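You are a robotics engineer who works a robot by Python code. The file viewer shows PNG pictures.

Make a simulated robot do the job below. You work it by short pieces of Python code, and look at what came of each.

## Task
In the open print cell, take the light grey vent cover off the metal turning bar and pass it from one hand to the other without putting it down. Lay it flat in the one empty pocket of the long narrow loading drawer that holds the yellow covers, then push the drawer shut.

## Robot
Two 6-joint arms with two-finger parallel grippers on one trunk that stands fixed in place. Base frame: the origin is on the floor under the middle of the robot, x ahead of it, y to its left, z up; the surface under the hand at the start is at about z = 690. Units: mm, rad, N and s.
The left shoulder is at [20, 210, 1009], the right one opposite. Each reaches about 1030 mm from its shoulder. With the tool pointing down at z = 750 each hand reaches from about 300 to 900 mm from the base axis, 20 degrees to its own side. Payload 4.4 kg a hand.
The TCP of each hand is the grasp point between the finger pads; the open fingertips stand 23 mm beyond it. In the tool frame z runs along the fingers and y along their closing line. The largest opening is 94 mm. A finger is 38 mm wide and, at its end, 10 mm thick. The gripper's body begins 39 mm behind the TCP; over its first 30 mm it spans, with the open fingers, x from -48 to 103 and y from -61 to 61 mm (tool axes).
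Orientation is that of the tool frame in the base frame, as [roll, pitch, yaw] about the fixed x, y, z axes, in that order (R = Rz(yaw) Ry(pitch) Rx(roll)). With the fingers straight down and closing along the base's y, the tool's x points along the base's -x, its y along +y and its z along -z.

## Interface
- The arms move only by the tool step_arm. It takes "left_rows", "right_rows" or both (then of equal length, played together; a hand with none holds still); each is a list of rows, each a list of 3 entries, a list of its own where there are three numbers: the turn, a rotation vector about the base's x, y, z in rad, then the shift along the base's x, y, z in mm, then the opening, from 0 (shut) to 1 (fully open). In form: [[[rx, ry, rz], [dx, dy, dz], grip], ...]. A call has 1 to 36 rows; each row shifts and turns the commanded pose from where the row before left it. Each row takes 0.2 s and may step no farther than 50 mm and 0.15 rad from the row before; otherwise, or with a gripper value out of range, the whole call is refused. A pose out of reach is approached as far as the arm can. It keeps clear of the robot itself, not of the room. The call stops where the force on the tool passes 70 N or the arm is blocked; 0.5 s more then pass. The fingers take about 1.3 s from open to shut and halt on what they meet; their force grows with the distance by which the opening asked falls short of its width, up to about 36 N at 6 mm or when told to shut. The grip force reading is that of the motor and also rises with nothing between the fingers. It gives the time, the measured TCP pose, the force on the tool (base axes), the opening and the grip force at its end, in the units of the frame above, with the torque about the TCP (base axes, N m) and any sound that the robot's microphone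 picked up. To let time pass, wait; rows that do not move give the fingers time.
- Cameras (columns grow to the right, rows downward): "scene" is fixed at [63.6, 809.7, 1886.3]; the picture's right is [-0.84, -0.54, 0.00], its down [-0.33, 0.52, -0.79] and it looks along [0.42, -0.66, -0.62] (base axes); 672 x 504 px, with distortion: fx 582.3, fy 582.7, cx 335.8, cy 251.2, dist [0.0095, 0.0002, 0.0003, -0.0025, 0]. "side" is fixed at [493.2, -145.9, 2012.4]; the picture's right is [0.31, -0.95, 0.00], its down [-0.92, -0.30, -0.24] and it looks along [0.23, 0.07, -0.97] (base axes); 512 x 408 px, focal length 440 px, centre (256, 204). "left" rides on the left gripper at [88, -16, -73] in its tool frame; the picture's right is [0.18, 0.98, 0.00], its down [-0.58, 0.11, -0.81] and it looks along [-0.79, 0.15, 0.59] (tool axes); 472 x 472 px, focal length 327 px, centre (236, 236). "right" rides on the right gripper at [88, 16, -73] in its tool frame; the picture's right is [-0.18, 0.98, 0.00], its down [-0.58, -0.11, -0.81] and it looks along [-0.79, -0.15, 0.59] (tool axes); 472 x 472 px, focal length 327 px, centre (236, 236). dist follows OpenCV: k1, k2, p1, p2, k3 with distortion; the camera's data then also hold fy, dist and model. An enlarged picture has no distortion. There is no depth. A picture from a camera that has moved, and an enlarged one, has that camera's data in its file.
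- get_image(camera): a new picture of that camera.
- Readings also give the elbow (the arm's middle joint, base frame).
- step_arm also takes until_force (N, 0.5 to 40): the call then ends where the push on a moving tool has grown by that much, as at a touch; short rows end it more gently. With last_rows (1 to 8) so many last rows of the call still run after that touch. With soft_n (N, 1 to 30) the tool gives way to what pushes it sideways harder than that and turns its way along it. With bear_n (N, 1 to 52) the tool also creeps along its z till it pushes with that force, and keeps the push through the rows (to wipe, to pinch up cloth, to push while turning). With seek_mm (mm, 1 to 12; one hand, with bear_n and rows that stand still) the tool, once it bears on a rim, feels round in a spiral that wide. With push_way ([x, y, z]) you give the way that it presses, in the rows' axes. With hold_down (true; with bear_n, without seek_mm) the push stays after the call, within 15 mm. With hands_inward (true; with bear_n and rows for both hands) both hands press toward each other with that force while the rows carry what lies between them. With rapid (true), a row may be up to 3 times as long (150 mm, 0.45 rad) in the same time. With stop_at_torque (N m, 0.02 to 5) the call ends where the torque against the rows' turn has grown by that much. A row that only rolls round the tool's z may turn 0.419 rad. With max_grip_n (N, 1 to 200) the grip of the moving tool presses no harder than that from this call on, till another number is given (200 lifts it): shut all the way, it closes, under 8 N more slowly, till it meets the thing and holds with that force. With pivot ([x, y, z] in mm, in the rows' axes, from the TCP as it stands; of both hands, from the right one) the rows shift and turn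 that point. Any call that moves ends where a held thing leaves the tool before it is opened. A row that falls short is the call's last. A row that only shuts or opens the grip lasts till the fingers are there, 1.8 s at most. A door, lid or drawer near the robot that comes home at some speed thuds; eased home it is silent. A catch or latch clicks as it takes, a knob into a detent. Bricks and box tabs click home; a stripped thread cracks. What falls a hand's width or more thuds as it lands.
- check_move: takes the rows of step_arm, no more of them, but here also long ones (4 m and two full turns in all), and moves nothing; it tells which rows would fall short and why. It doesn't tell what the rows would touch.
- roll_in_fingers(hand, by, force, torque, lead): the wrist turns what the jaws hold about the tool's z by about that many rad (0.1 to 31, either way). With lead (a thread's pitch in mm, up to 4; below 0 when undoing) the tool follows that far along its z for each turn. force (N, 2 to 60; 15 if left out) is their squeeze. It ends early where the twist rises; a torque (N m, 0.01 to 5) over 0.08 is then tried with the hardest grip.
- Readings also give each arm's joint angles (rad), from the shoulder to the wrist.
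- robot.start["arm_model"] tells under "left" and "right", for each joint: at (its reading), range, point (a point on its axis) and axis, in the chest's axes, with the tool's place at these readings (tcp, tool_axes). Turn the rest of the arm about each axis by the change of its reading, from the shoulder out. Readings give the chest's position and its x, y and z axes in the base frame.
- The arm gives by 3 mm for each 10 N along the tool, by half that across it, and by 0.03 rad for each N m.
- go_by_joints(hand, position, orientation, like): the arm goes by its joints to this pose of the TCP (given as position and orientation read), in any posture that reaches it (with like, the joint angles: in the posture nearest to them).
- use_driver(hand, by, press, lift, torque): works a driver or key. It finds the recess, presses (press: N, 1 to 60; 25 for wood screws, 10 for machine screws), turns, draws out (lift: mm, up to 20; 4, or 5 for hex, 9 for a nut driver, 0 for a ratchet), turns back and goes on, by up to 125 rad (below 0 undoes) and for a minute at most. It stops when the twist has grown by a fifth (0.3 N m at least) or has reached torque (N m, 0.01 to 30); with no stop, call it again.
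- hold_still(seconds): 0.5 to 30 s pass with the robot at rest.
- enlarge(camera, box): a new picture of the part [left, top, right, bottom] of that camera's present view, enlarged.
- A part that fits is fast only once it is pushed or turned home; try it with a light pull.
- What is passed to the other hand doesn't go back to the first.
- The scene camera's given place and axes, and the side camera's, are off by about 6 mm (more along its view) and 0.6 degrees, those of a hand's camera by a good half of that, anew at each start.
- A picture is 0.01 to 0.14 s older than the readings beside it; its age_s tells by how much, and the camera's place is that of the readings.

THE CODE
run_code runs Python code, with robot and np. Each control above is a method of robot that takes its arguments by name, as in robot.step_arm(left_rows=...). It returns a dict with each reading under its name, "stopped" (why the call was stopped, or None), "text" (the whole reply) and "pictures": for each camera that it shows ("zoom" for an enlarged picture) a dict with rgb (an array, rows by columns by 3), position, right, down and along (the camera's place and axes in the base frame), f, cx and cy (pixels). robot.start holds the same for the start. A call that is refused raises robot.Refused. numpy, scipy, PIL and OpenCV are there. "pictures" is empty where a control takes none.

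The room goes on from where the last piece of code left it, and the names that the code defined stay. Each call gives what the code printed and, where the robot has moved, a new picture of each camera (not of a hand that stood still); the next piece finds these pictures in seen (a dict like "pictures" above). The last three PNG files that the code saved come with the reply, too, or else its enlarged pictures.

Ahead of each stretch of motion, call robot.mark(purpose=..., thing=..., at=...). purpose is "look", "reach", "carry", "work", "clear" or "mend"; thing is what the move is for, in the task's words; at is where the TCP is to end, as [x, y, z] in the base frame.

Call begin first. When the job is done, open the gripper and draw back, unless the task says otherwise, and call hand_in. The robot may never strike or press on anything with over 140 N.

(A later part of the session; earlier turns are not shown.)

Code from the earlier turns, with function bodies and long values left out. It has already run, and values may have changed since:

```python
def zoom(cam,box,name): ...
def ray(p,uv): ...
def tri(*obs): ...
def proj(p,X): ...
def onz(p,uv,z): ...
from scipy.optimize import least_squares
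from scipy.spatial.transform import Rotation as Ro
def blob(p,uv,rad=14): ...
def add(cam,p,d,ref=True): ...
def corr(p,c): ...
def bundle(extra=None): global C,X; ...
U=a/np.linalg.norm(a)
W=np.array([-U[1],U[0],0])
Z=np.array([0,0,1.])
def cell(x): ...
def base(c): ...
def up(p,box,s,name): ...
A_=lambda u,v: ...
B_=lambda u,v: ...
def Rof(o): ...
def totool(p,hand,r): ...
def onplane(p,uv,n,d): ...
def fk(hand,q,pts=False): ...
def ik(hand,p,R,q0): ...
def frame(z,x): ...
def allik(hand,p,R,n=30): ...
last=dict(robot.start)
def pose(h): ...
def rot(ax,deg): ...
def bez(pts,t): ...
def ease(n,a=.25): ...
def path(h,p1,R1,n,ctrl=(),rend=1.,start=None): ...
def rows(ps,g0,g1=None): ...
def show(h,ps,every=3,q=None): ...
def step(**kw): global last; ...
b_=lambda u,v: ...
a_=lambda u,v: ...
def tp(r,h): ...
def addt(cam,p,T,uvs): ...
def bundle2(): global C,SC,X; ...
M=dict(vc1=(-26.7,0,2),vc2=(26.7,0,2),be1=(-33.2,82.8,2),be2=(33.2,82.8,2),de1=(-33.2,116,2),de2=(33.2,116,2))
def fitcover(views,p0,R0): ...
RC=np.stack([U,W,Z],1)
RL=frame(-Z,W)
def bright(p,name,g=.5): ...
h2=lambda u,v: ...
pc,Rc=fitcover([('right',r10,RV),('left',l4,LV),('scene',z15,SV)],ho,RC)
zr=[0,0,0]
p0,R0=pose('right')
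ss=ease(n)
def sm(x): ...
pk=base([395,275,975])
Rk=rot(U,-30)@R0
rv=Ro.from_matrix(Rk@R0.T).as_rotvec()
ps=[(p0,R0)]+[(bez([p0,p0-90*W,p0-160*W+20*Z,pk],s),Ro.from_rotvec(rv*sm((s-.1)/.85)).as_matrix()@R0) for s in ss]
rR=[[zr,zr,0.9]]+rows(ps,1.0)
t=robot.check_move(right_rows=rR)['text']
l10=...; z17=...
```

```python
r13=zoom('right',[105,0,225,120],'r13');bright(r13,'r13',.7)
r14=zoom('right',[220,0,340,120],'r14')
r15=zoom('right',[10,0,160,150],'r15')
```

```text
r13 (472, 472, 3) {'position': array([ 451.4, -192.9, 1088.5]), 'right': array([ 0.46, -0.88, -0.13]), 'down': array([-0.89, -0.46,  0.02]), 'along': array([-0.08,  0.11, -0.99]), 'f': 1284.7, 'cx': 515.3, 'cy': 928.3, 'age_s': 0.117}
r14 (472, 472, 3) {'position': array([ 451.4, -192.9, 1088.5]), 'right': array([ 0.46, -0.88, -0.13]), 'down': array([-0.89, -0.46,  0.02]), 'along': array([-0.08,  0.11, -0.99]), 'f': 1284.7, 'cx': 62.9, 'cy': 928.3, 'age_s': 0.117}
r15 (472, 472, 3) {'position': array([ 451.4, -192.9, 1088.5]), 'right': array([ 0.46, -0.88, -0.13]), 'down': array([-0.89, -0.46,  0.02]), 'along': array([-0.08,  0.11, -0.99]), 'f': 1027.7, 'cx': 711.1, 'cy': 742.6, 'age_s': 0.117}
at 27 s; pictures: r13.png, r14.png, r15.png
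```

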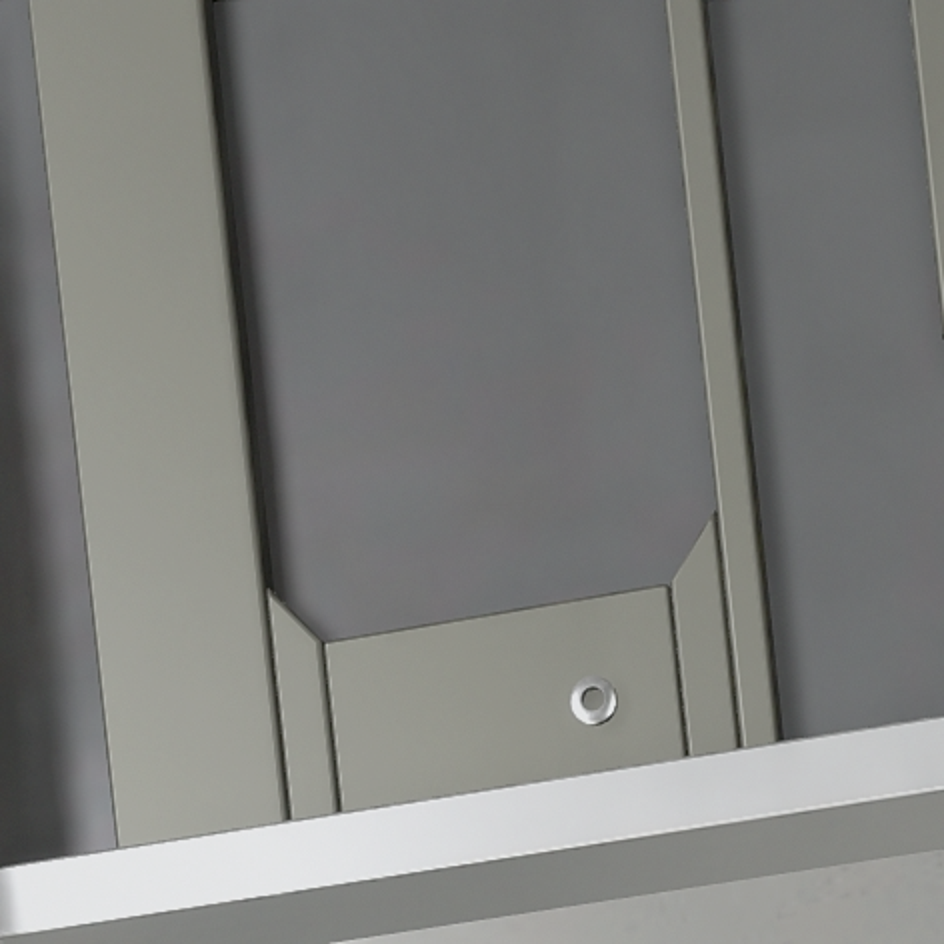

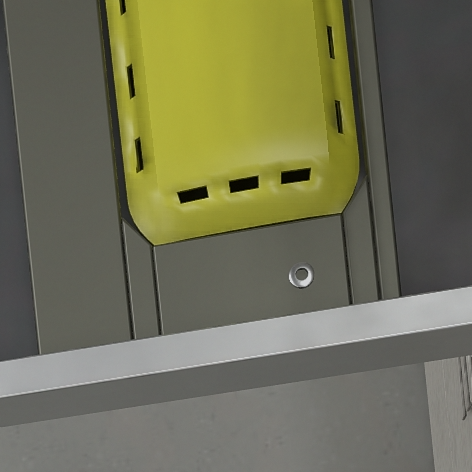

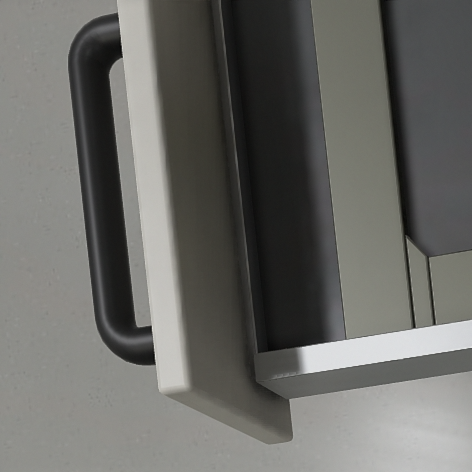

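```python
z18=zoom('scene',[295,360,365,412],'z18');bright(z18,'z18',.7)
r16=zoom('right',[312,0,472,160],'r16')
z19=zoom('scene',[270,270,400,368],'z19')
```

```text
z18 (506, 672, 3) {'position': array([  63.6,  809.7, 1886.3]), 'right': array([-0.84, -0.54,  0.  ]), 'down': array([-0.33,  0.52, -0.79]), 'along': array([ 0.42, -0.66, -0.62]), 'f': 5590.5, 'cx': 390.7, 'cy': -1039.2, 'age_s': 0.092}
r16 (472, 472, 3) {'position': array([ 451.4, -192.9, 1088.5]), 'right': array([ 0.46, -0.88, -0.13]), 'down': array([-0.89, -0.46,  0.02]), 'along': array([-0.08,  0.11, -0.99]), 'f': 963.5, 'cx': -224.2, 'cy': 696.2, 'age_s': 0.117}
z19 (506, 672, 3) {'position': array([  63.6,  809.7, 1886.3]), 'right': array([-0.84, -0.54,  0.  ]), 'down': array([-0.33,  0.52, -0.79]), 'along': array([ 0.42, -0.66, -0.62]), 'f': 3006.9, 'cx': 339.7, 'cy': -97.1, 'age_s': 0.092}
at 27 s; pictures: z18.png, r16.png, z19.png
```

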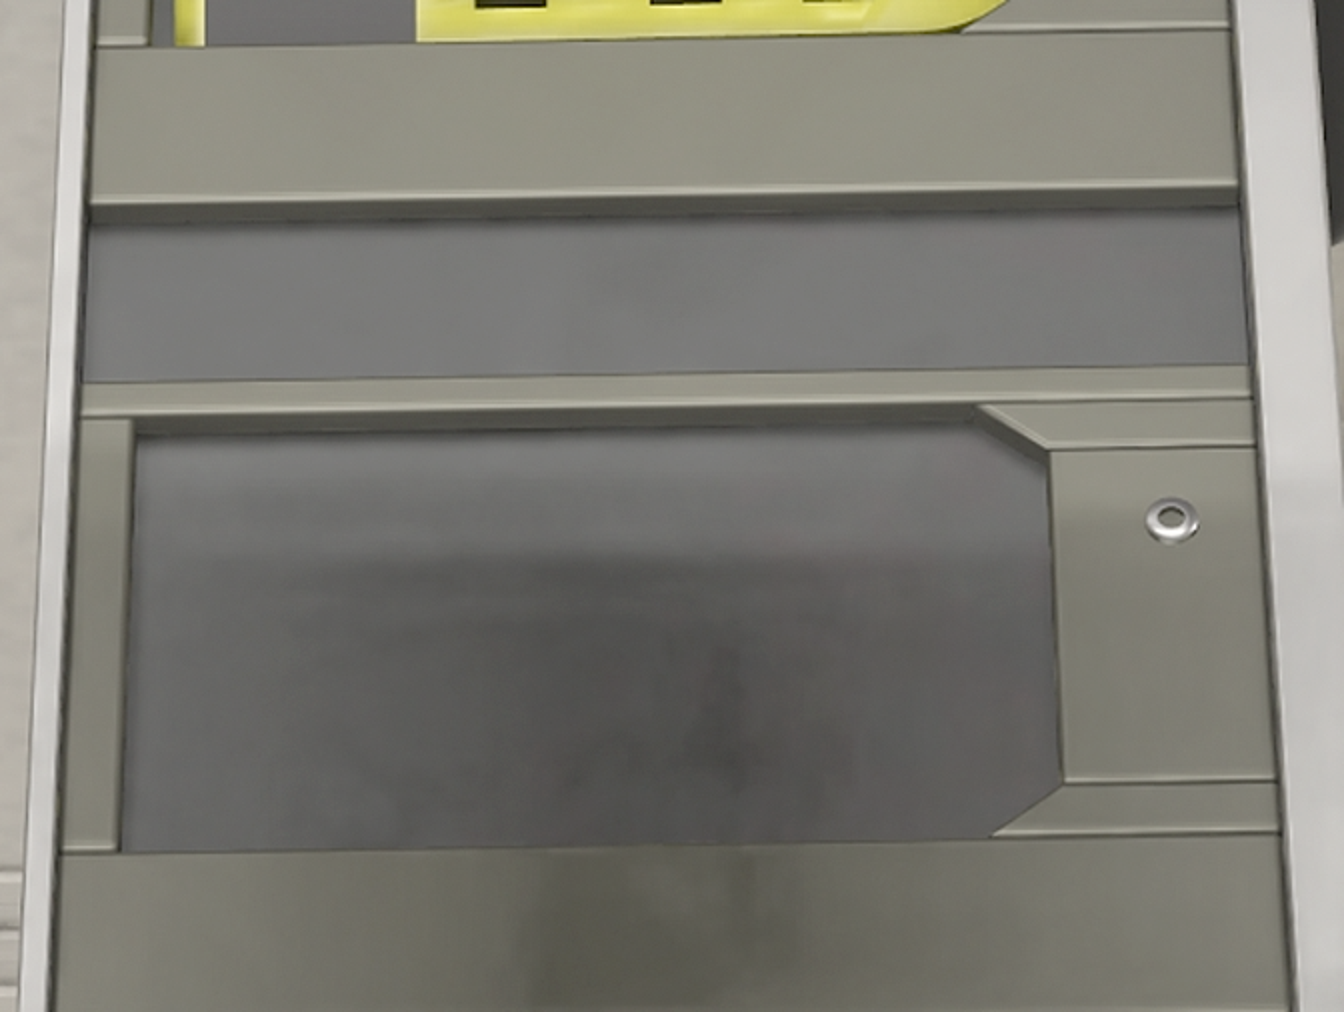

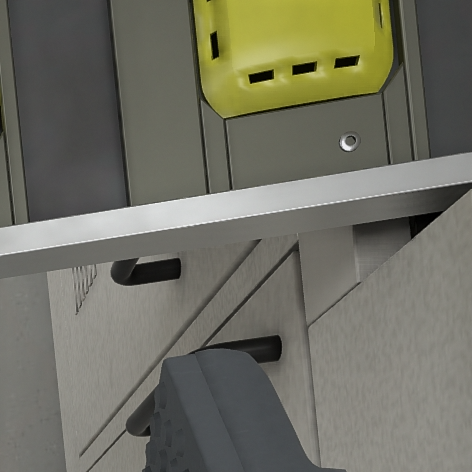

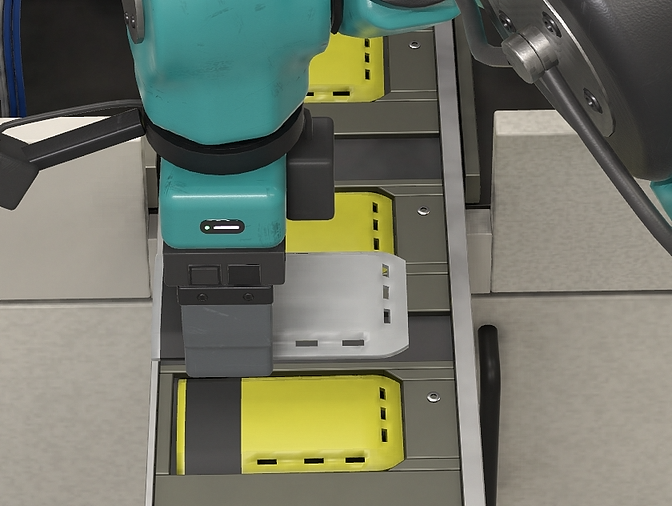

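```python
add('right',r13,dict(pk1=h2(325,643),pk2=h2(670,585),pk3=h2(715,512),pk4=h2(268,589),screw0=h2(593,698)),False)
add('right',r14,dict(y1_e1=(192,194),y1_e2=(244,184),y1_e3=(296,176),y1_s3=(139,155),y1_s2=(130,81),screw1=(301,274)),False)
add('right',r16,dict(y2_e1=(261,76.5),y2_e2=(304,68),y2_e3=(347,61.5),y2_s3=(214,45),screw2=(350,140)),False)
add('scene',z18,dict(pk1=h2(1064,782),pk2=h2(1049,449),pk3=h2(975,404),pk4=h2(988,837),pk5=h2(120,853),pk6=h2(134,417),screw0=h2(1172,517)),False)
sd=bundle2()
for k in X:
    if k[:2] in('pk','sc','y1','fr'):print(k,cell(X[k]),sd[k])
LV2=dict(bc1=h2(252,521),bc2=h2(604,567),be1=h2(187,476),be2=h2(657,543),de1=h2(180,231),de2=h2(771,333),s1=h2(217,562),s2=h2(214,665),s3=h2(211,735),t2=h2(553,700),t3=h2(518,768))
SV2=dict(de1=h2(206,773),dc2=h2(228,322),vc1=h2(1321,712),vc2=h2(1308,349),e1=h2(1228,588),e2=h2(1224,486),e3=h2(1222,392),s2=h2(880,707),s3=h2(1082,704))
pc,Rc=fitcover([('left',l10,LV2),('scene',z17,SV2)],pc,Rc)
print('cover',cell(pc),[cell(Rc[:,i])*57.3 for i in range(3)])
pl,Rl=pose('left');inL=(Rl.T@(pc-pl),Rl.T@Rc);print(inL[0],inL[1].round(3))
PK=np.array([cell(X['pk%d'%i]) for i in range(1,7)])
print('pocket centre u',PK[:,0].mean(),'w',(PK[:2,1].mean()+PK[4:,1].mean())/2,'len',PK[4:,1].mean()-PK[:2,1].mean(),'rim',PK[:,2].mean(),'yaw',np.degrees((PK[4:,0].mean()-PK[:4,0].mean())/116))
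```

```text
rms 0.7078937075873204 screws [ 27.42 -49.92  21.38  38.98]
bad ('side', 'steel') [-0.28  2.45]
bad ('scene', 'pk4') [-2.63 -0.03]
bad ('side', 'nip') [-0.58  2.81]
bad ('scene', 'h_be1') [ 0.94 -2.15]
bad ('right', 1) [ 2.67 -0.51]
bad ('right', 2) [ 3.31 -0.89]
bad ('right', 3) [ 3.83 -1.53]
bad ('scene', 2) [2.03 0.84]
bad ('scene', 3) [2.37 0.9 ]
bad ('side', [17.5, -42, 22.3]) [ 0.16 -2.16]
bad ('side', [17.5, 42, 22.3]) [-0.75 -2.04]
bad ('side', [-17.5, 42, 22.3]) [-1.06 -2.08]
scene [-2.86 -6.73  7.88] [ 0.32 -0.3   0.21]
side [ 3.24 -3.67  5.7 ] [-0.34 -0.14 -0.02]
left [-1.48  0.64 -2.95] [ 0.16 -0.08  0.08]
right [-1.32 -1.4  -4.13] [-0.24  0.24 -0.08]
screw0 [313.65 443.4  721.94] [0.25 0.24 0.48]
screw1 [447.07 443.14 722.34] [0.32 0.26 0.65]
pk1 [273.38 458.95 719.96] [0.21 0.21 0.41]
pk2 [326.8  458.96 720.19] [0.25 0.23 0.48]
pk3 [334.5  468.49 720.  ] [0.26 0.23 0.48]
pk4 [265.13 468.63 719.66] [0.22 0.21 0.4 ]
pk5 [265.26 579.3  719.19] [0.37 0.37 0.71]
pk6 [334.87 579.58 719.43] [0.38 0.39 0.71]
y1_e1 [419.28 469.8  723.98] [0.32 0.25 0.6 ]
y1_e2 [433.76 469.89 724.38] [0.32 0.25 0.61]
y1_e3 [448.21 469.93 723.76] [0.33 0.25 0.62]
y1_s1 [405.14 530.07 721.36] [0.25 0.3  0.64]
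y1_s2 [405.31 506.01 721.16] [0.22 0.21 0.45]
y1_s3 [405.52 484.79 721.29] [0.31 0.25 0.58]
screw2 [586.46 443.3  721.93] [0.36 0.36 0.62]
screw3 [728.67 443.44 721.63] [0.54 0.51 0.99]
screw4 [869.73 443.22 722.42] [0.69 0.65 1.1 ]
front1 [186.7  595.48 761.26] [0.54 0.51 1.04]
front2 [186.98 406.77 761.58] [0.47 0.55 1.03]
fit res [-0.8 -0.1  0.9  0.2 -0.3  0.2  1.3 -0.7  1.1  1.   0.4  1.5 -0.2  2.   0.6  1.2  0.9  1.4  0.1  1.8  1.2 -0.2 -1.3  1.6 -1.6  6.2 -0.3  0.   0.5
  0.3 -0.4  0.7  0.3  0.4  0.5  0.4 -1.   0.8 -0.5  1.1]
cover [344.3  462.21 894.58] [array([57.3 , -0.69, -0.26]), array([ 0.68, 57.29, -0.94]), array([ 0.27,  0.93, 57.29])]
[-80.22  -0.37  19.5 ] [[-0.01  1.    0.01]
 [ 1.    0.01  0.  ]
 [ 0.    0.01 -1.  ]]
pocket centre u 299.99206682538767 w 519.1974367786589 len 120.48665608021537 rim 719.737840913449 yaw 0.055128367045152636
at 27 s; pictures: none, as the robot has not moved
```

```python
p0,R0=pose('left');p1=base([300.3,541.4,753.5]);R1=rot(Z,0.45)@R0
robot.mark(purpose='carry',thing='light grey vent cover',at=base([300.3,541.4,742.5]).tolist())
ps=path('left',p1,R1,14,ctrl=[base([300.3,541.4,840])])
r=step(left_rows=rows(ps,0.0));S9=r
print(r['stopped'],cell(pose('left')[0]),[cell(pose('left')[1][:,i])*57.3 for i in range(3)])
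z20=zoom('scene',[295,360,365,412],'z20');bright(z20,'z20',.7)
r17=zoom('right',[105,0,225,120],'r17');bright(r17,'r17',.7)
l11=zoom('left',[90,0,420,330],'l11');bright(l11,'l11',.6)
```

```text
time_s: 30.0
left_position: [618.2, 46.1, 754.3]
left_orientation: [-3.141, 0.001, 0.582]
left_wrist_force: [-0.2, -0.7, 0.1]
left_torque: [0.01, 0.02, -0.02]
left_finger_gap: 65.5
left_grasp_force: 10.4
left_joint angles: [-0.291, 1.035, 0.0, 1.833, -0.754, 0.501, -1.56]
left_elbow: [426.2, 165.1, 1240.2]
right_position: [446.6, -178.4, 972.8]
right_orientation: [3.114, -0.923, 0.611]
right_wrist_force: [-0.3, 0.2, 0.0]
right_torque: [0.0, 0.04, -0.04]
right_finger_gap: 93.6
right_grasp_force: 0.1
right_joint angles: [0.216, 0.311, 0.0, 2.463, 2.311, 0.48, -0.054]
right_elbow: [196.0, -394.3, 1401.6]
left joints allow a turn about the tool's z of: [1.396, -4.538]
chest position: [-0.1, 0.3, 1008.8]
chest axes: [[1.0, 0.0, 0.0], [0.0, 1.0, 0.0], [0.0, 0.0, 1.0]]
None [302.17 541.29 754.3 ] [array([ 0.09, 57.3 , -0.06]), array([57.3 , -0.09, -0.03]), array([ -0.03,  -0.06, -57.3 ])]
z20 (506, 672, 3) {'position': array([  63.6,  809.7, 1886.3]), 'right': array([-0.84, -0.54,  0.  ]), 'down': array([-0.33,  0.52, -0.79]), 'along': array([ 0.42, -0.66, -0.62]), 'f': 5590.5, 'cx': 390.7, 'cy': -1039.2, 'age_s': 0.113}
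r17 (472, 472, 3) {'position': array([ 451.3, -192.6, 1088.6]), 'right': array([ 0.46, -0.88, -0.13]), 'down': array([-0.89, -0.46,  0.02]), 'along': array([-0.08,  0.11, -0.99]), 'f': 1284.7, 'cx': 515.3, 'cy': 928.3, 'age_s': 0.105}
l11 (472, 472, 3) {'position': array([681.9, 110. , 826.8]), 'right': array([ 0.69, -0.72, -0.  ]), 'down': array([-0.43, -0.41,  0.81]), 'along': array([-0.58, -0.56, -0.59]), 'f': 467.2, 'cx': 208.8, 'cy': 337.6, 'age_s': 0.092}
at 30 s; pictures: scene, left, side, z20.png, r17.png, l11.png
```

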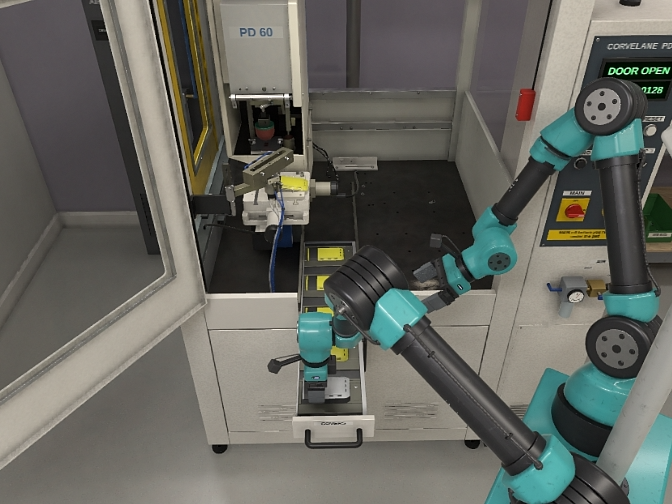

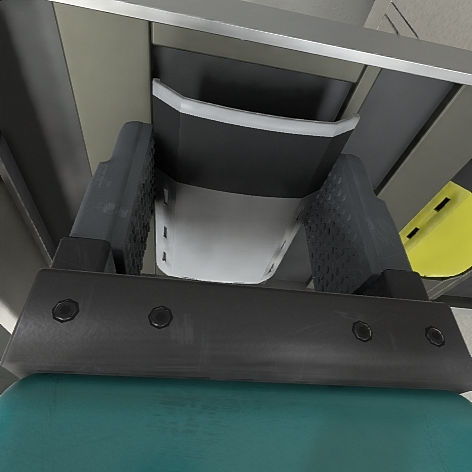

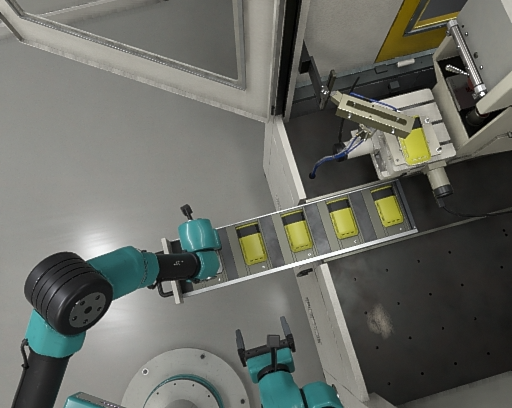

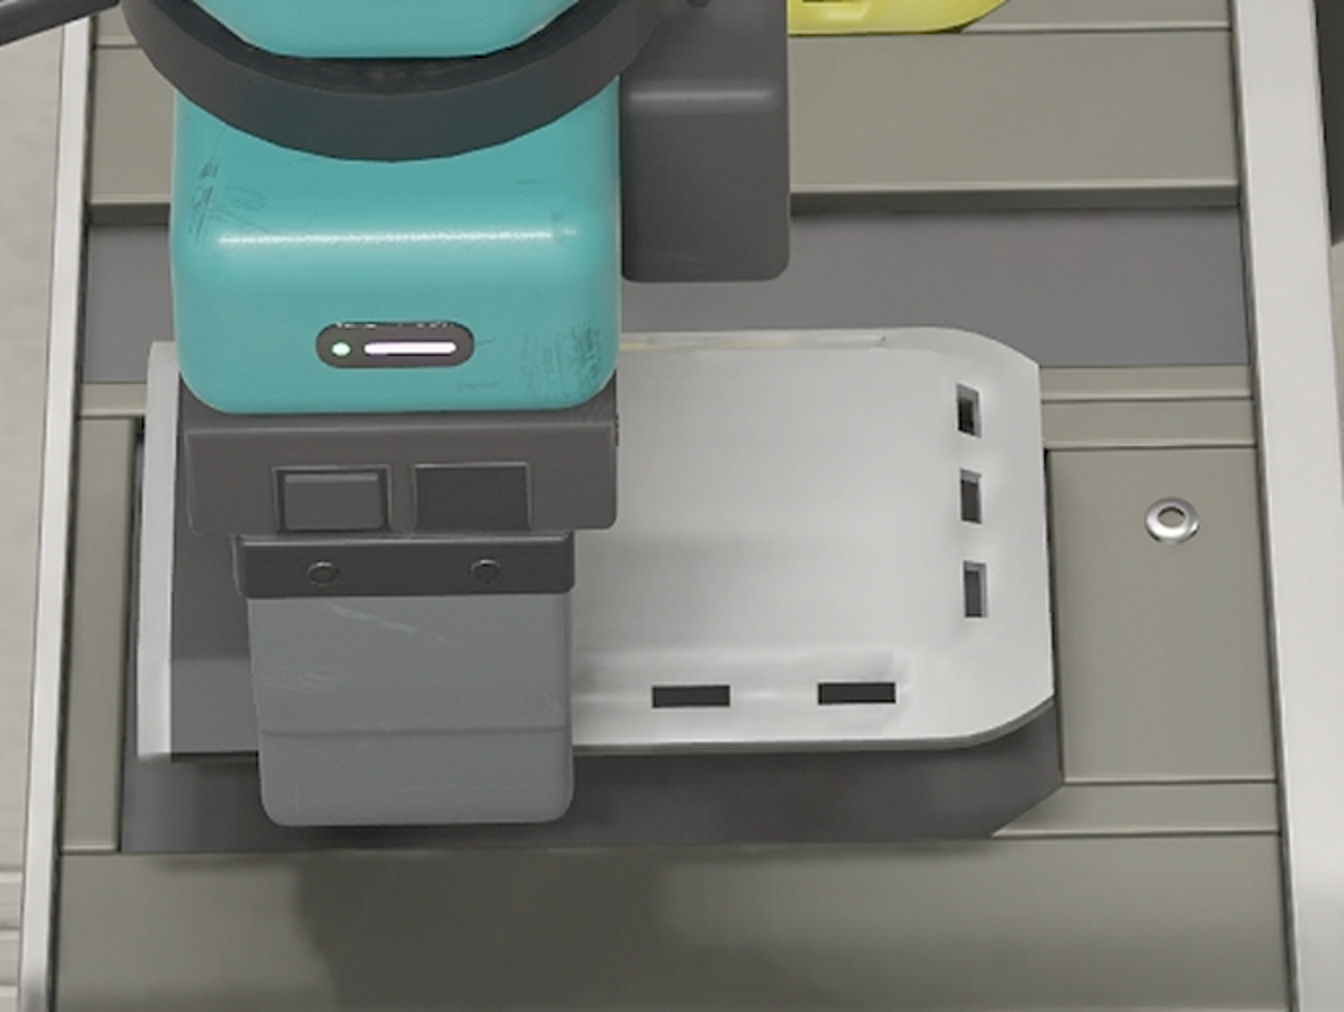

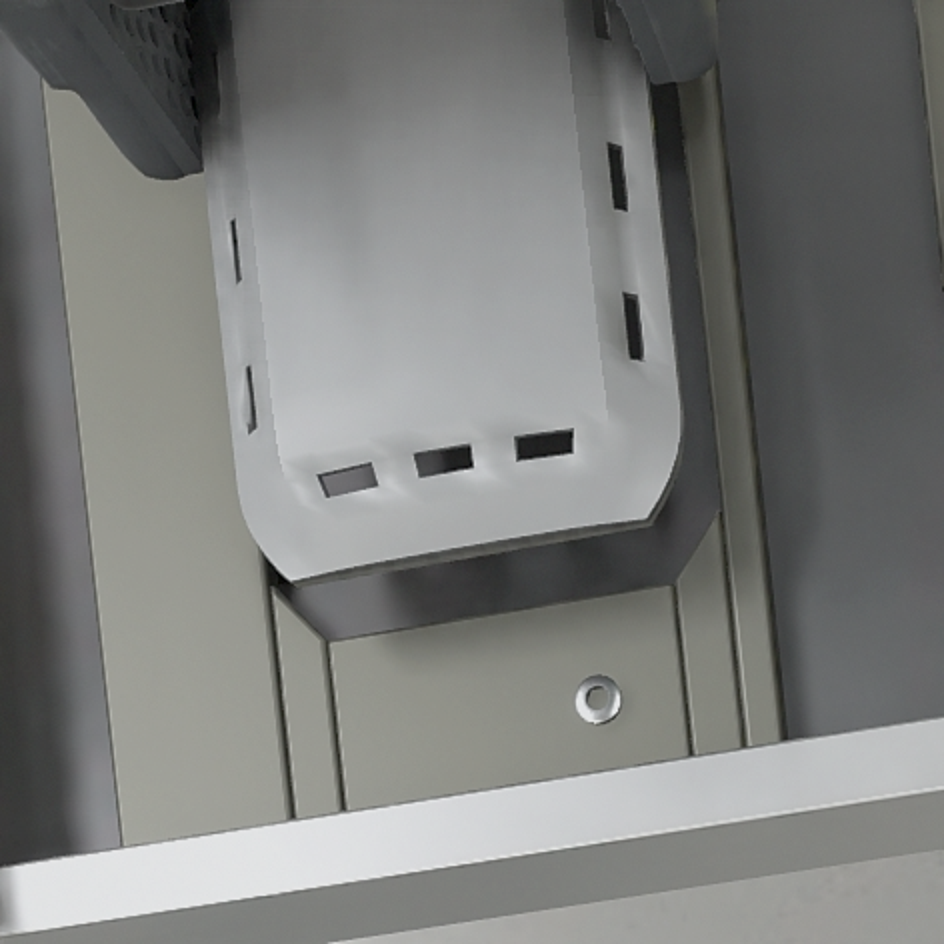

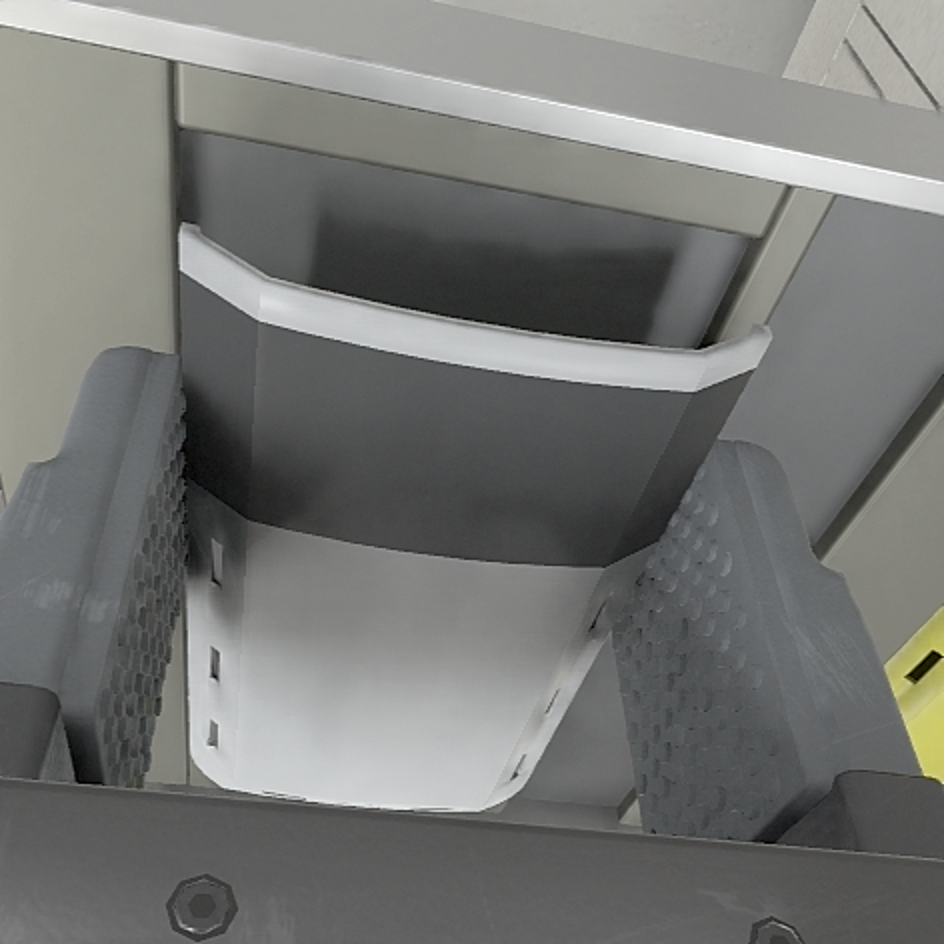

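```python
PM={k:base(v) for k,v in dict(pk1=(273.3,459,719.8),pk2=(326.7,459,719.8),pk3=(334.8,468.55,719.8),pk4=(265.2,468.55,719.8),pk5=(265.2,579.45,719.8),pk6=(334.8,579.45,719.8)).items()}
def relfit(views,p0,R0):
    def res(v):
        R=Ro.from_rotvec(v[3:6]).as_matrix()@R0;r=[]
        for i,(cam,p,d) in enumerate(views):
            dc=v[6+6*i:12+6*i];q=corr(p,C[cam]+dc)
            for k,uv in d.items():
                x=PM[k] if k in PM else v[:3]+R@np.array(M[k]);dist=(x-q['position'])@q['along']
                r.extend((proj(q,x)-np.array(uv)-.5)/np.hypot(.5,.25*q['f']/dist))
            r.extend(dc/np.array([2,2,2,.004,.004,.004]))
        return np.array(r)
    s=least_squares(res,np.r_[p0,0,0,0,np.zeros(6*len(views))],x_scale=np.tile([1,1,1,.003,.003,.003],1+len(views)),loss='soft_l1',f_scale=2)
    r=res(s.x);print('rms',np.sqrt((r**2).mean()),'max',np.abs(r).max(),'sd',np.sqrt(np.diag(np.linalg.inv(s.jac.T@s.jac)))[:3])
    p,R=s.x[:3],Ro.from_rotvec(s.x[3:6]).as_matrix()@R0
    for nm,m in(('vent end',(0,0,0)),('centre',(0,58,0)),('dark end',(0,116,0))):print(nm,cell(p+R@np.array(m))-np.array([300,461.2+m[1],719.8]))
    print([cell(R[:,i])*57.3 for i in range(3)]);return p,R
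SP=dict(pk1=h2(1064,782),pk2=h2(1049,449),pk3=h2(975,404),pk4=h2(990,837),pk5=h2(120,853),pk6=h2(134,417))
pc,Rc=relfit([('left',l11,{**LV2,'pk5':h2(177,125),'pk6':h2(762,238),'pk3':h2(637,794)}),
('scene',z20,{**SP,'de1':h2(138,754),'vc1':h2(1054,694),'vc2':h2(1039,366),'e1':h2(975,590),'e2':h2(970,497),'e3':h2(968,409),'s2':h2(691,696),'s3':h2(856,693)}),
('right',r17,dict(pk1=h2(329,641),pk2=h2(675,584),pk3=h2(720,511),pk4=h2(273,587),vc1=h2(294,581),vc2=h2(649,518),e1=h2(348,480),e2=h2(444,461),e3=h2(545,445),s2=h2(235,251),s3=h2(249,400),t2=h2(618,177),t3=h2(634,327)))],base([301,461,734]),RC)
```

```text
rms 8.7619755012117 max 77.39959274711804 sd [0.14 0.14 0.24]
vent end [ 0.93 -0.76 14.22]
centre [ 0.92 -0.76 13.96]
dark end [ 0.91 -0.76 13.69]
[array([57.3 ,  0.01, -0.12]), array([-0.01, 57.3 , -0.26]), array([ 0.12,  0.26, 57.3 ])]
at 30 s; pictures: none, as the robot has not moved
```

```python
pc,Rc=relfit([('left',l11,{**LV2,'pk5':h2(177,125),'pk6':h2(762,238)}),
('scene',z20,{**SP,'de1':h2(138,754),'vc1':h2(1054,694),'vc2':h2(1039,366),'e1':h2(975,590),'e2':h2(970,497),'e3':h2(968,409),'s2':h2(691,696),'s3':h2(856,693)}),
('right',r17,dict(pk1=h2(329,641),pk2=h2(675,584),pk3=h2(720,511),pk4=h2(273,587),vc1=h2(294,581),vc2=h2(649,518),e1=h2(348,480),e2=h2(444,461),e3=h2(545,445),s2=h2(235,251),s3=h2(249,400),t2=h2(618,177),t3=h2(634,327)))],base([301,461,734]),RC)
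```

```text
rms 0.6830200316040513 max 1.9728547228833635 sd [0.14 0.14 0.24]
vent end [ 0.99 -0.8  14.43]
centre [ 0.97 -0.81 14.15]
dark end [ 0.96 -0.81 13.86]
[array([57.3 ,  0.01, -0.04]), array([-0.01, 57.3 , -0.28]), array([ 0.04,  0.28, 57.3 ])]
at 30 s; pictures: none, as the robot has not moved
```

```python
robot.mark(purpose='carry',thing='light grey vent cover',at=base([301.2,542.1,742.5]).tolist())
rl=[[zr,base([-.9*f,.8*f,-9*f]).tolist(),0.0] for f in(.2,.32,.3,.18)]+[[zr,[0,0,-.6],0.0]]*8
r=step(left_rows=rl,until_force=2.5);S10=r
print(r['stopped'],cell(pose('left')[0]),[cell(pose('left')[1][:,i])*57.3 for i in range(3)])
z21=zoom('scene',[295,360,365,412],'z21');bright(z21,'z21',.7)
r18=zoom('right',[105,0,225,120],'r18');bright(r18,'r18',.7)
l12=zoom('left',[90,0,420,330],'l12');bright(l12,'l12',.6)
```

```text
time_s: 32.8
left_position: [618.3, 50.8, 741.2]
left_orientation: [-3.141, 0.0, 0.582]
left_wrist_force: [0.0, -0.1, 0.4]
left_torque: [0.0, -0.04, 0.01]
left_finger_gap: 65.5
left_grasp_force: 9.9
left_joint angles: [-0.279, 1.052, 0.0, 1.833, -0.785, 0.485, -1.538]
left_elbow: [429.0, 165.6, 1234.0]
right_position: [446.6, -178.4, 972.8]
right_orientation: [3.114, -0.923, 0.611]
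right_wrist_force: [1.3, 0.8, 0.2]
right_torque: [-0.01, 0.03, -0.02]
right_finger_gap: 93.6
right_grasp_force: 0.1
right_joint angles: [0.216, 0.311, 0.0, 2.463, 2.311, 0.48, -0.054]
right_elbow: [196.0, -394.3, 1401.6]
left joints allow a turn about the tool's z of: [1.396, -4.538]
chest position: [-0.1, 0.3, 1008.8]
chest axes: [[1.0, 0.0, 0.0], [0.0, 1.0, 0.0], [0.0, 0.0, 1.0]]
stopped in row 11 (left hand): the force on the tool changed by as much as was asked; the commanded pose now lies on the row's line, as far along as the tool got
stopped in row 11 (left hand): the force on the tool changed by as much as was asked; the commanded pose now lies on the row's line, as far along as the tool got [298.3  543.96 741.2 ] [array([ 0.09, 57.3 ,  0.  ]), array([57.3 , -0.09, -0.03]), array([ -0.03,   0.  , -57.3 ])]
z21 (506, 672, 3) {'position': array([  63.6,  809.7, 1886.3]), 'right': array([-0.84, -0.54,  0.  ]), 'down': array([-0.33,  0.52, -0.79]), 'along': array([ 0.42, -0.66, -0.62]), 'f': 5590.5, 'cx': 390.7, 'cy': -1039.2, 'age_s': 0.106}
r18 (472, 472, 3) {'position': array([ 451.2, -192.6, 1088.6]), 'right': array([ 0.46, -0.88, -0.13]), 'down': array([-0.89, -0.46,  0.02]), 'along': array([-0.08,  0.11, -0.99]), 'f': 1284.7, 'cx': 515.3, 'cy': 928.3, 'age_s': 0.097}
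l12 (472, 472, 3) {'position': array([682.4, 111.8, 814.7]), 'right': array([ 0.69, -0.72, -0.  ]), 'down': array([-0.42, -0.41,  0.81]), 'along': array([-0.58, -0.56, -0.59]), 'f': 467.2, 'cx': 208.8, 'cy': 337.6, 'age_s': 0.117}
at 33 s; pictures: scene, left, side, z21.png, r18.png, l12.png
```

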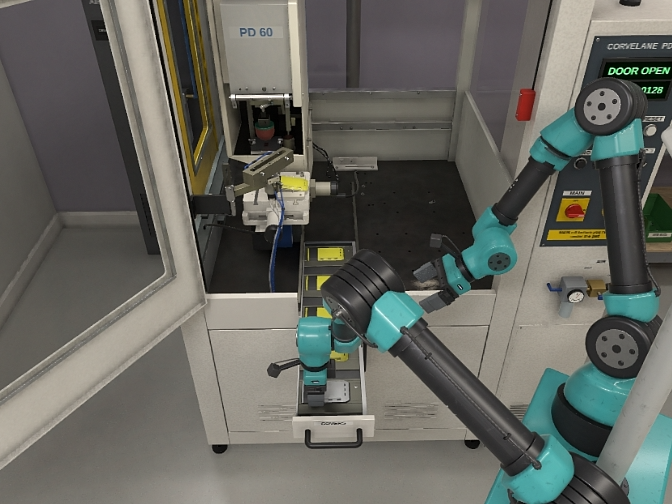

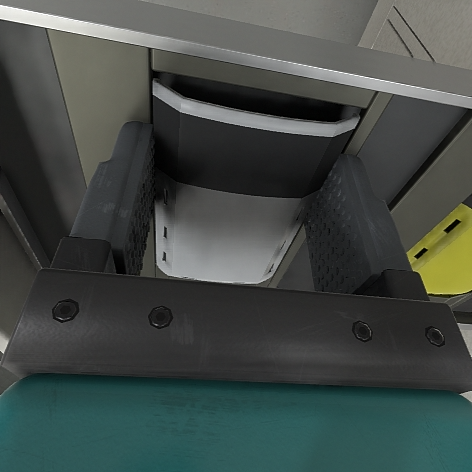

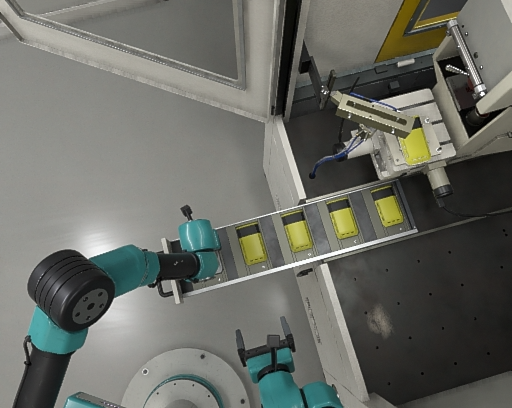

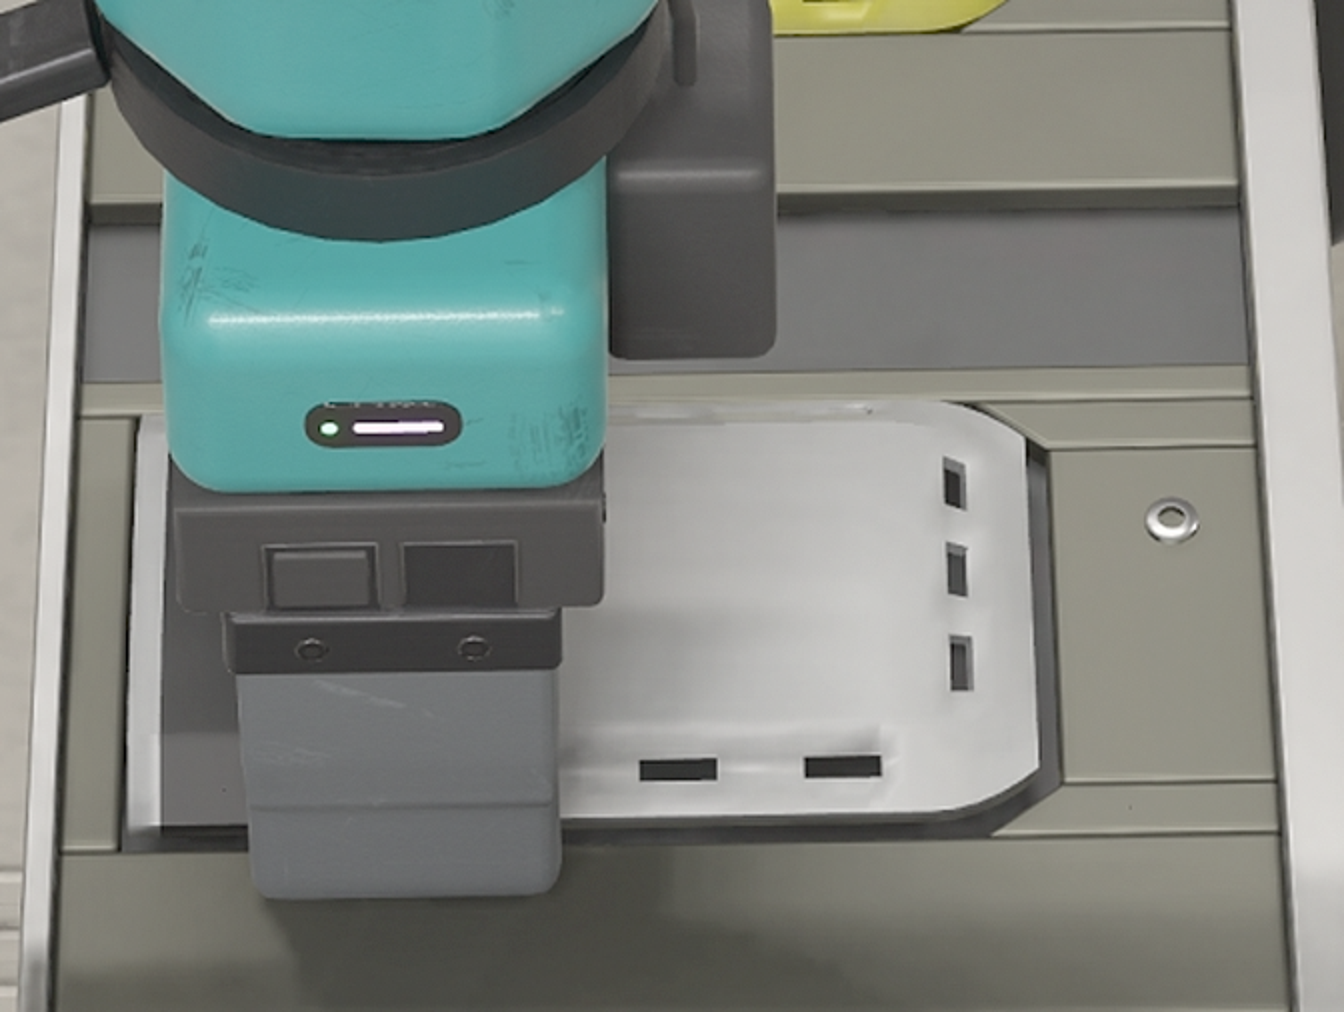

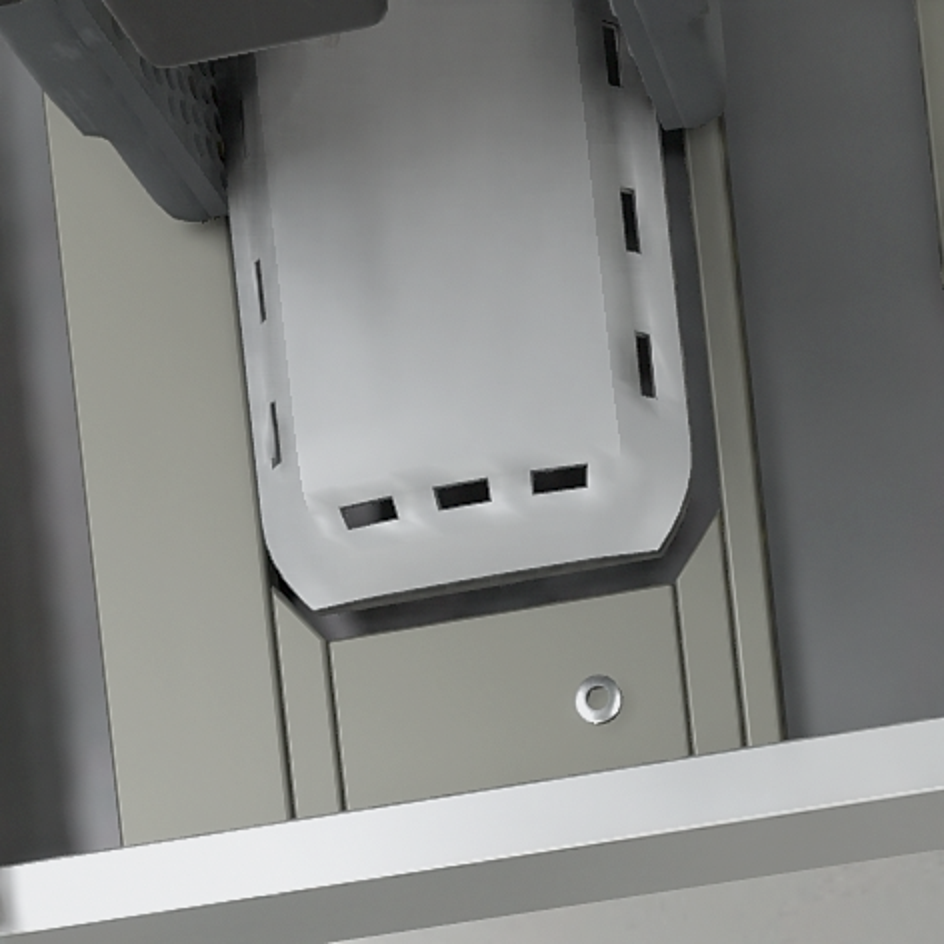

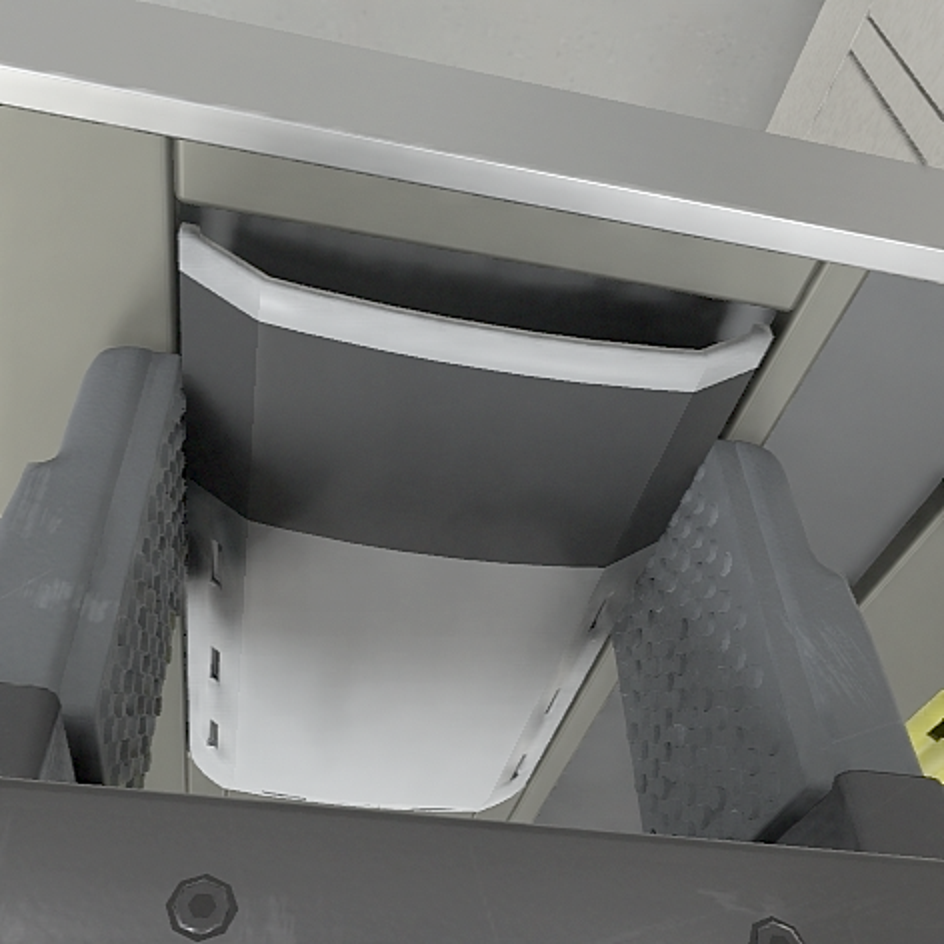

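```python
RP=dict(pk1=h2(329,641),pk2=h2(675,584),pk3=h2(720,511),pk4=h2(273,587))
pc,Rc=relfit([('left',l12,{**LV2,'pk5':h2(176,201),'pk6':h2(794,312)}),
('scene',z21,{**SP,'de1':h2(127,826),'vc1':h2(1039,767),'vc2':h2(1025,438),'e1':h2(961,663),'e2':h2(957,570),'e3':h2(954,483),'s2':h2(678,769),'s3':h2(843,766)}),
('right',r18,dict(**RP,vc1=h2(313,609),vc2=h2(660,550),e1=h2(369,513),e2=h2(463,494),e3=h2(560,479),s2=h2(260,291),s3=h2(274,435),t1=h2(611,54),t2=h2(630,221),t3=h2(646,365)))],base([300,462,722]),RC)
```

```text
rms 0.6889303655375937 max 1.9313876063546929 sd [0.14 0.14 0.23]
vent end [-0.74  1.02  1.97]
centre [-0.77  1.02  1.72]
dark end [-0.8   1.02  1.46]
[array([57.3 ,  0.03, -0.15]), array([-0.03, 57.3 , -0.25]), array([ 0.15,  0.25, 57.3 ])]
at 33 s; pictures: none, as the robot has not moved
```

```python
robot.mark(purpose='clear',thing='light grey vent cover',at=pose('left')[0].tolist())
r=step(left_rows=[[zr,zr,0.78],[zr,zr,0.78]]);S11=r
print(r['stopped'],cell(pose('left')[0]))
z22=zoom('scene',[285,335,380,410],'z22');bright(z22,'z22',.8)
r19=zoom('right',[105,0,225,120],'r19');bright(r19,'r19',.7)
l13=zoom('left',[90,0,420,330],'l13');bright(l13,'l13',.6)
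```

```text
time_s: 33.5
left_position: [618.3, 50.8, 741.3]
left_orientation: [-3.141, 0.0, 0.582]
left_wrist_force: [-0.4, -0.2, -0.1]
left_mean force: [0.04, 0.18, -0.15]
left_torque: [0.0, -0.02, -0.01]
left_finger_gap: 73.1
left_grasp_force: 0.0
left_joint angles: [-0.279, 1.052, 0.0, 1.833, -0.785, 0.485, -1.538]
left_elbow: [429.0, 165.6, 1234.0]
right_position: [446.6, -178.4, 972.8]
right_orientation: [3.114, -0.923, 0.611]
right_wrist_force: [-0.1, -1.0, 0.1]
right_mean force: [0.14, 0.11, 0.45]
right_torque: [0.03, 0.0, -0.04]
right_finger_gap: 93.6
right_grasp_force: 0.0
right_joint angles: [0.216, 0.311, 0.0, 2.463, 2.311, 0.48, -0.054]
right_elbow: [196.0, -394.3, 1401.6]
left joints allow a turn about the tool's z of: [1.396, -4.538]
chest position: [-0.1, 0.3, 1008.8]
chest axes: [[1.0, 0.0, 0.0], [0.0, 1.0, 0.0], [0.0, 0.0, 1.0]]
None [298.3  543.96 741.3 ]
z22 (506, 672, 3) {'position': array([  63.6,  809.7, 1886.3]), 'right': array([-0.84, -0.54,  0.  ]), 'down': array([-0.33,  0.52, -0.79]), 'along': array([ 0.42, -0.66, -0.62]), 'f': 3929.0, 'cx': 357.7, 'cy': -564.7, 'age_s': 0.086}
r19 (472, 472, 3) {'position': array([ 451.3, -192.6, 1088.6]), 'right': array([ 0.46, -0.88, -0.13]), 'down': array([-0.89, -0.46,  0.02]), 'along': array([-0.08,  0.11, -0.99]), 'f': 1284.7, 'cx': 515.3, 'cy': 928.3, 'age_s': 0.111}
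l13 (472, 472, 3) {'position': array([682.4, 111.9, 814.8]), 'right': array([ 0.69, -0.72, -0.  ]), 'down': array([-0.42, -0.41,  0.81]), 'along': array([-0.58, -0.56, -0.59]), 'f': 467.2, 'cx': 208.8, 'cy': 337.6, 'age_s': 0.098}
at 34 s; pictures: scene, left, side, z22.png, r19.png, l13.png
```

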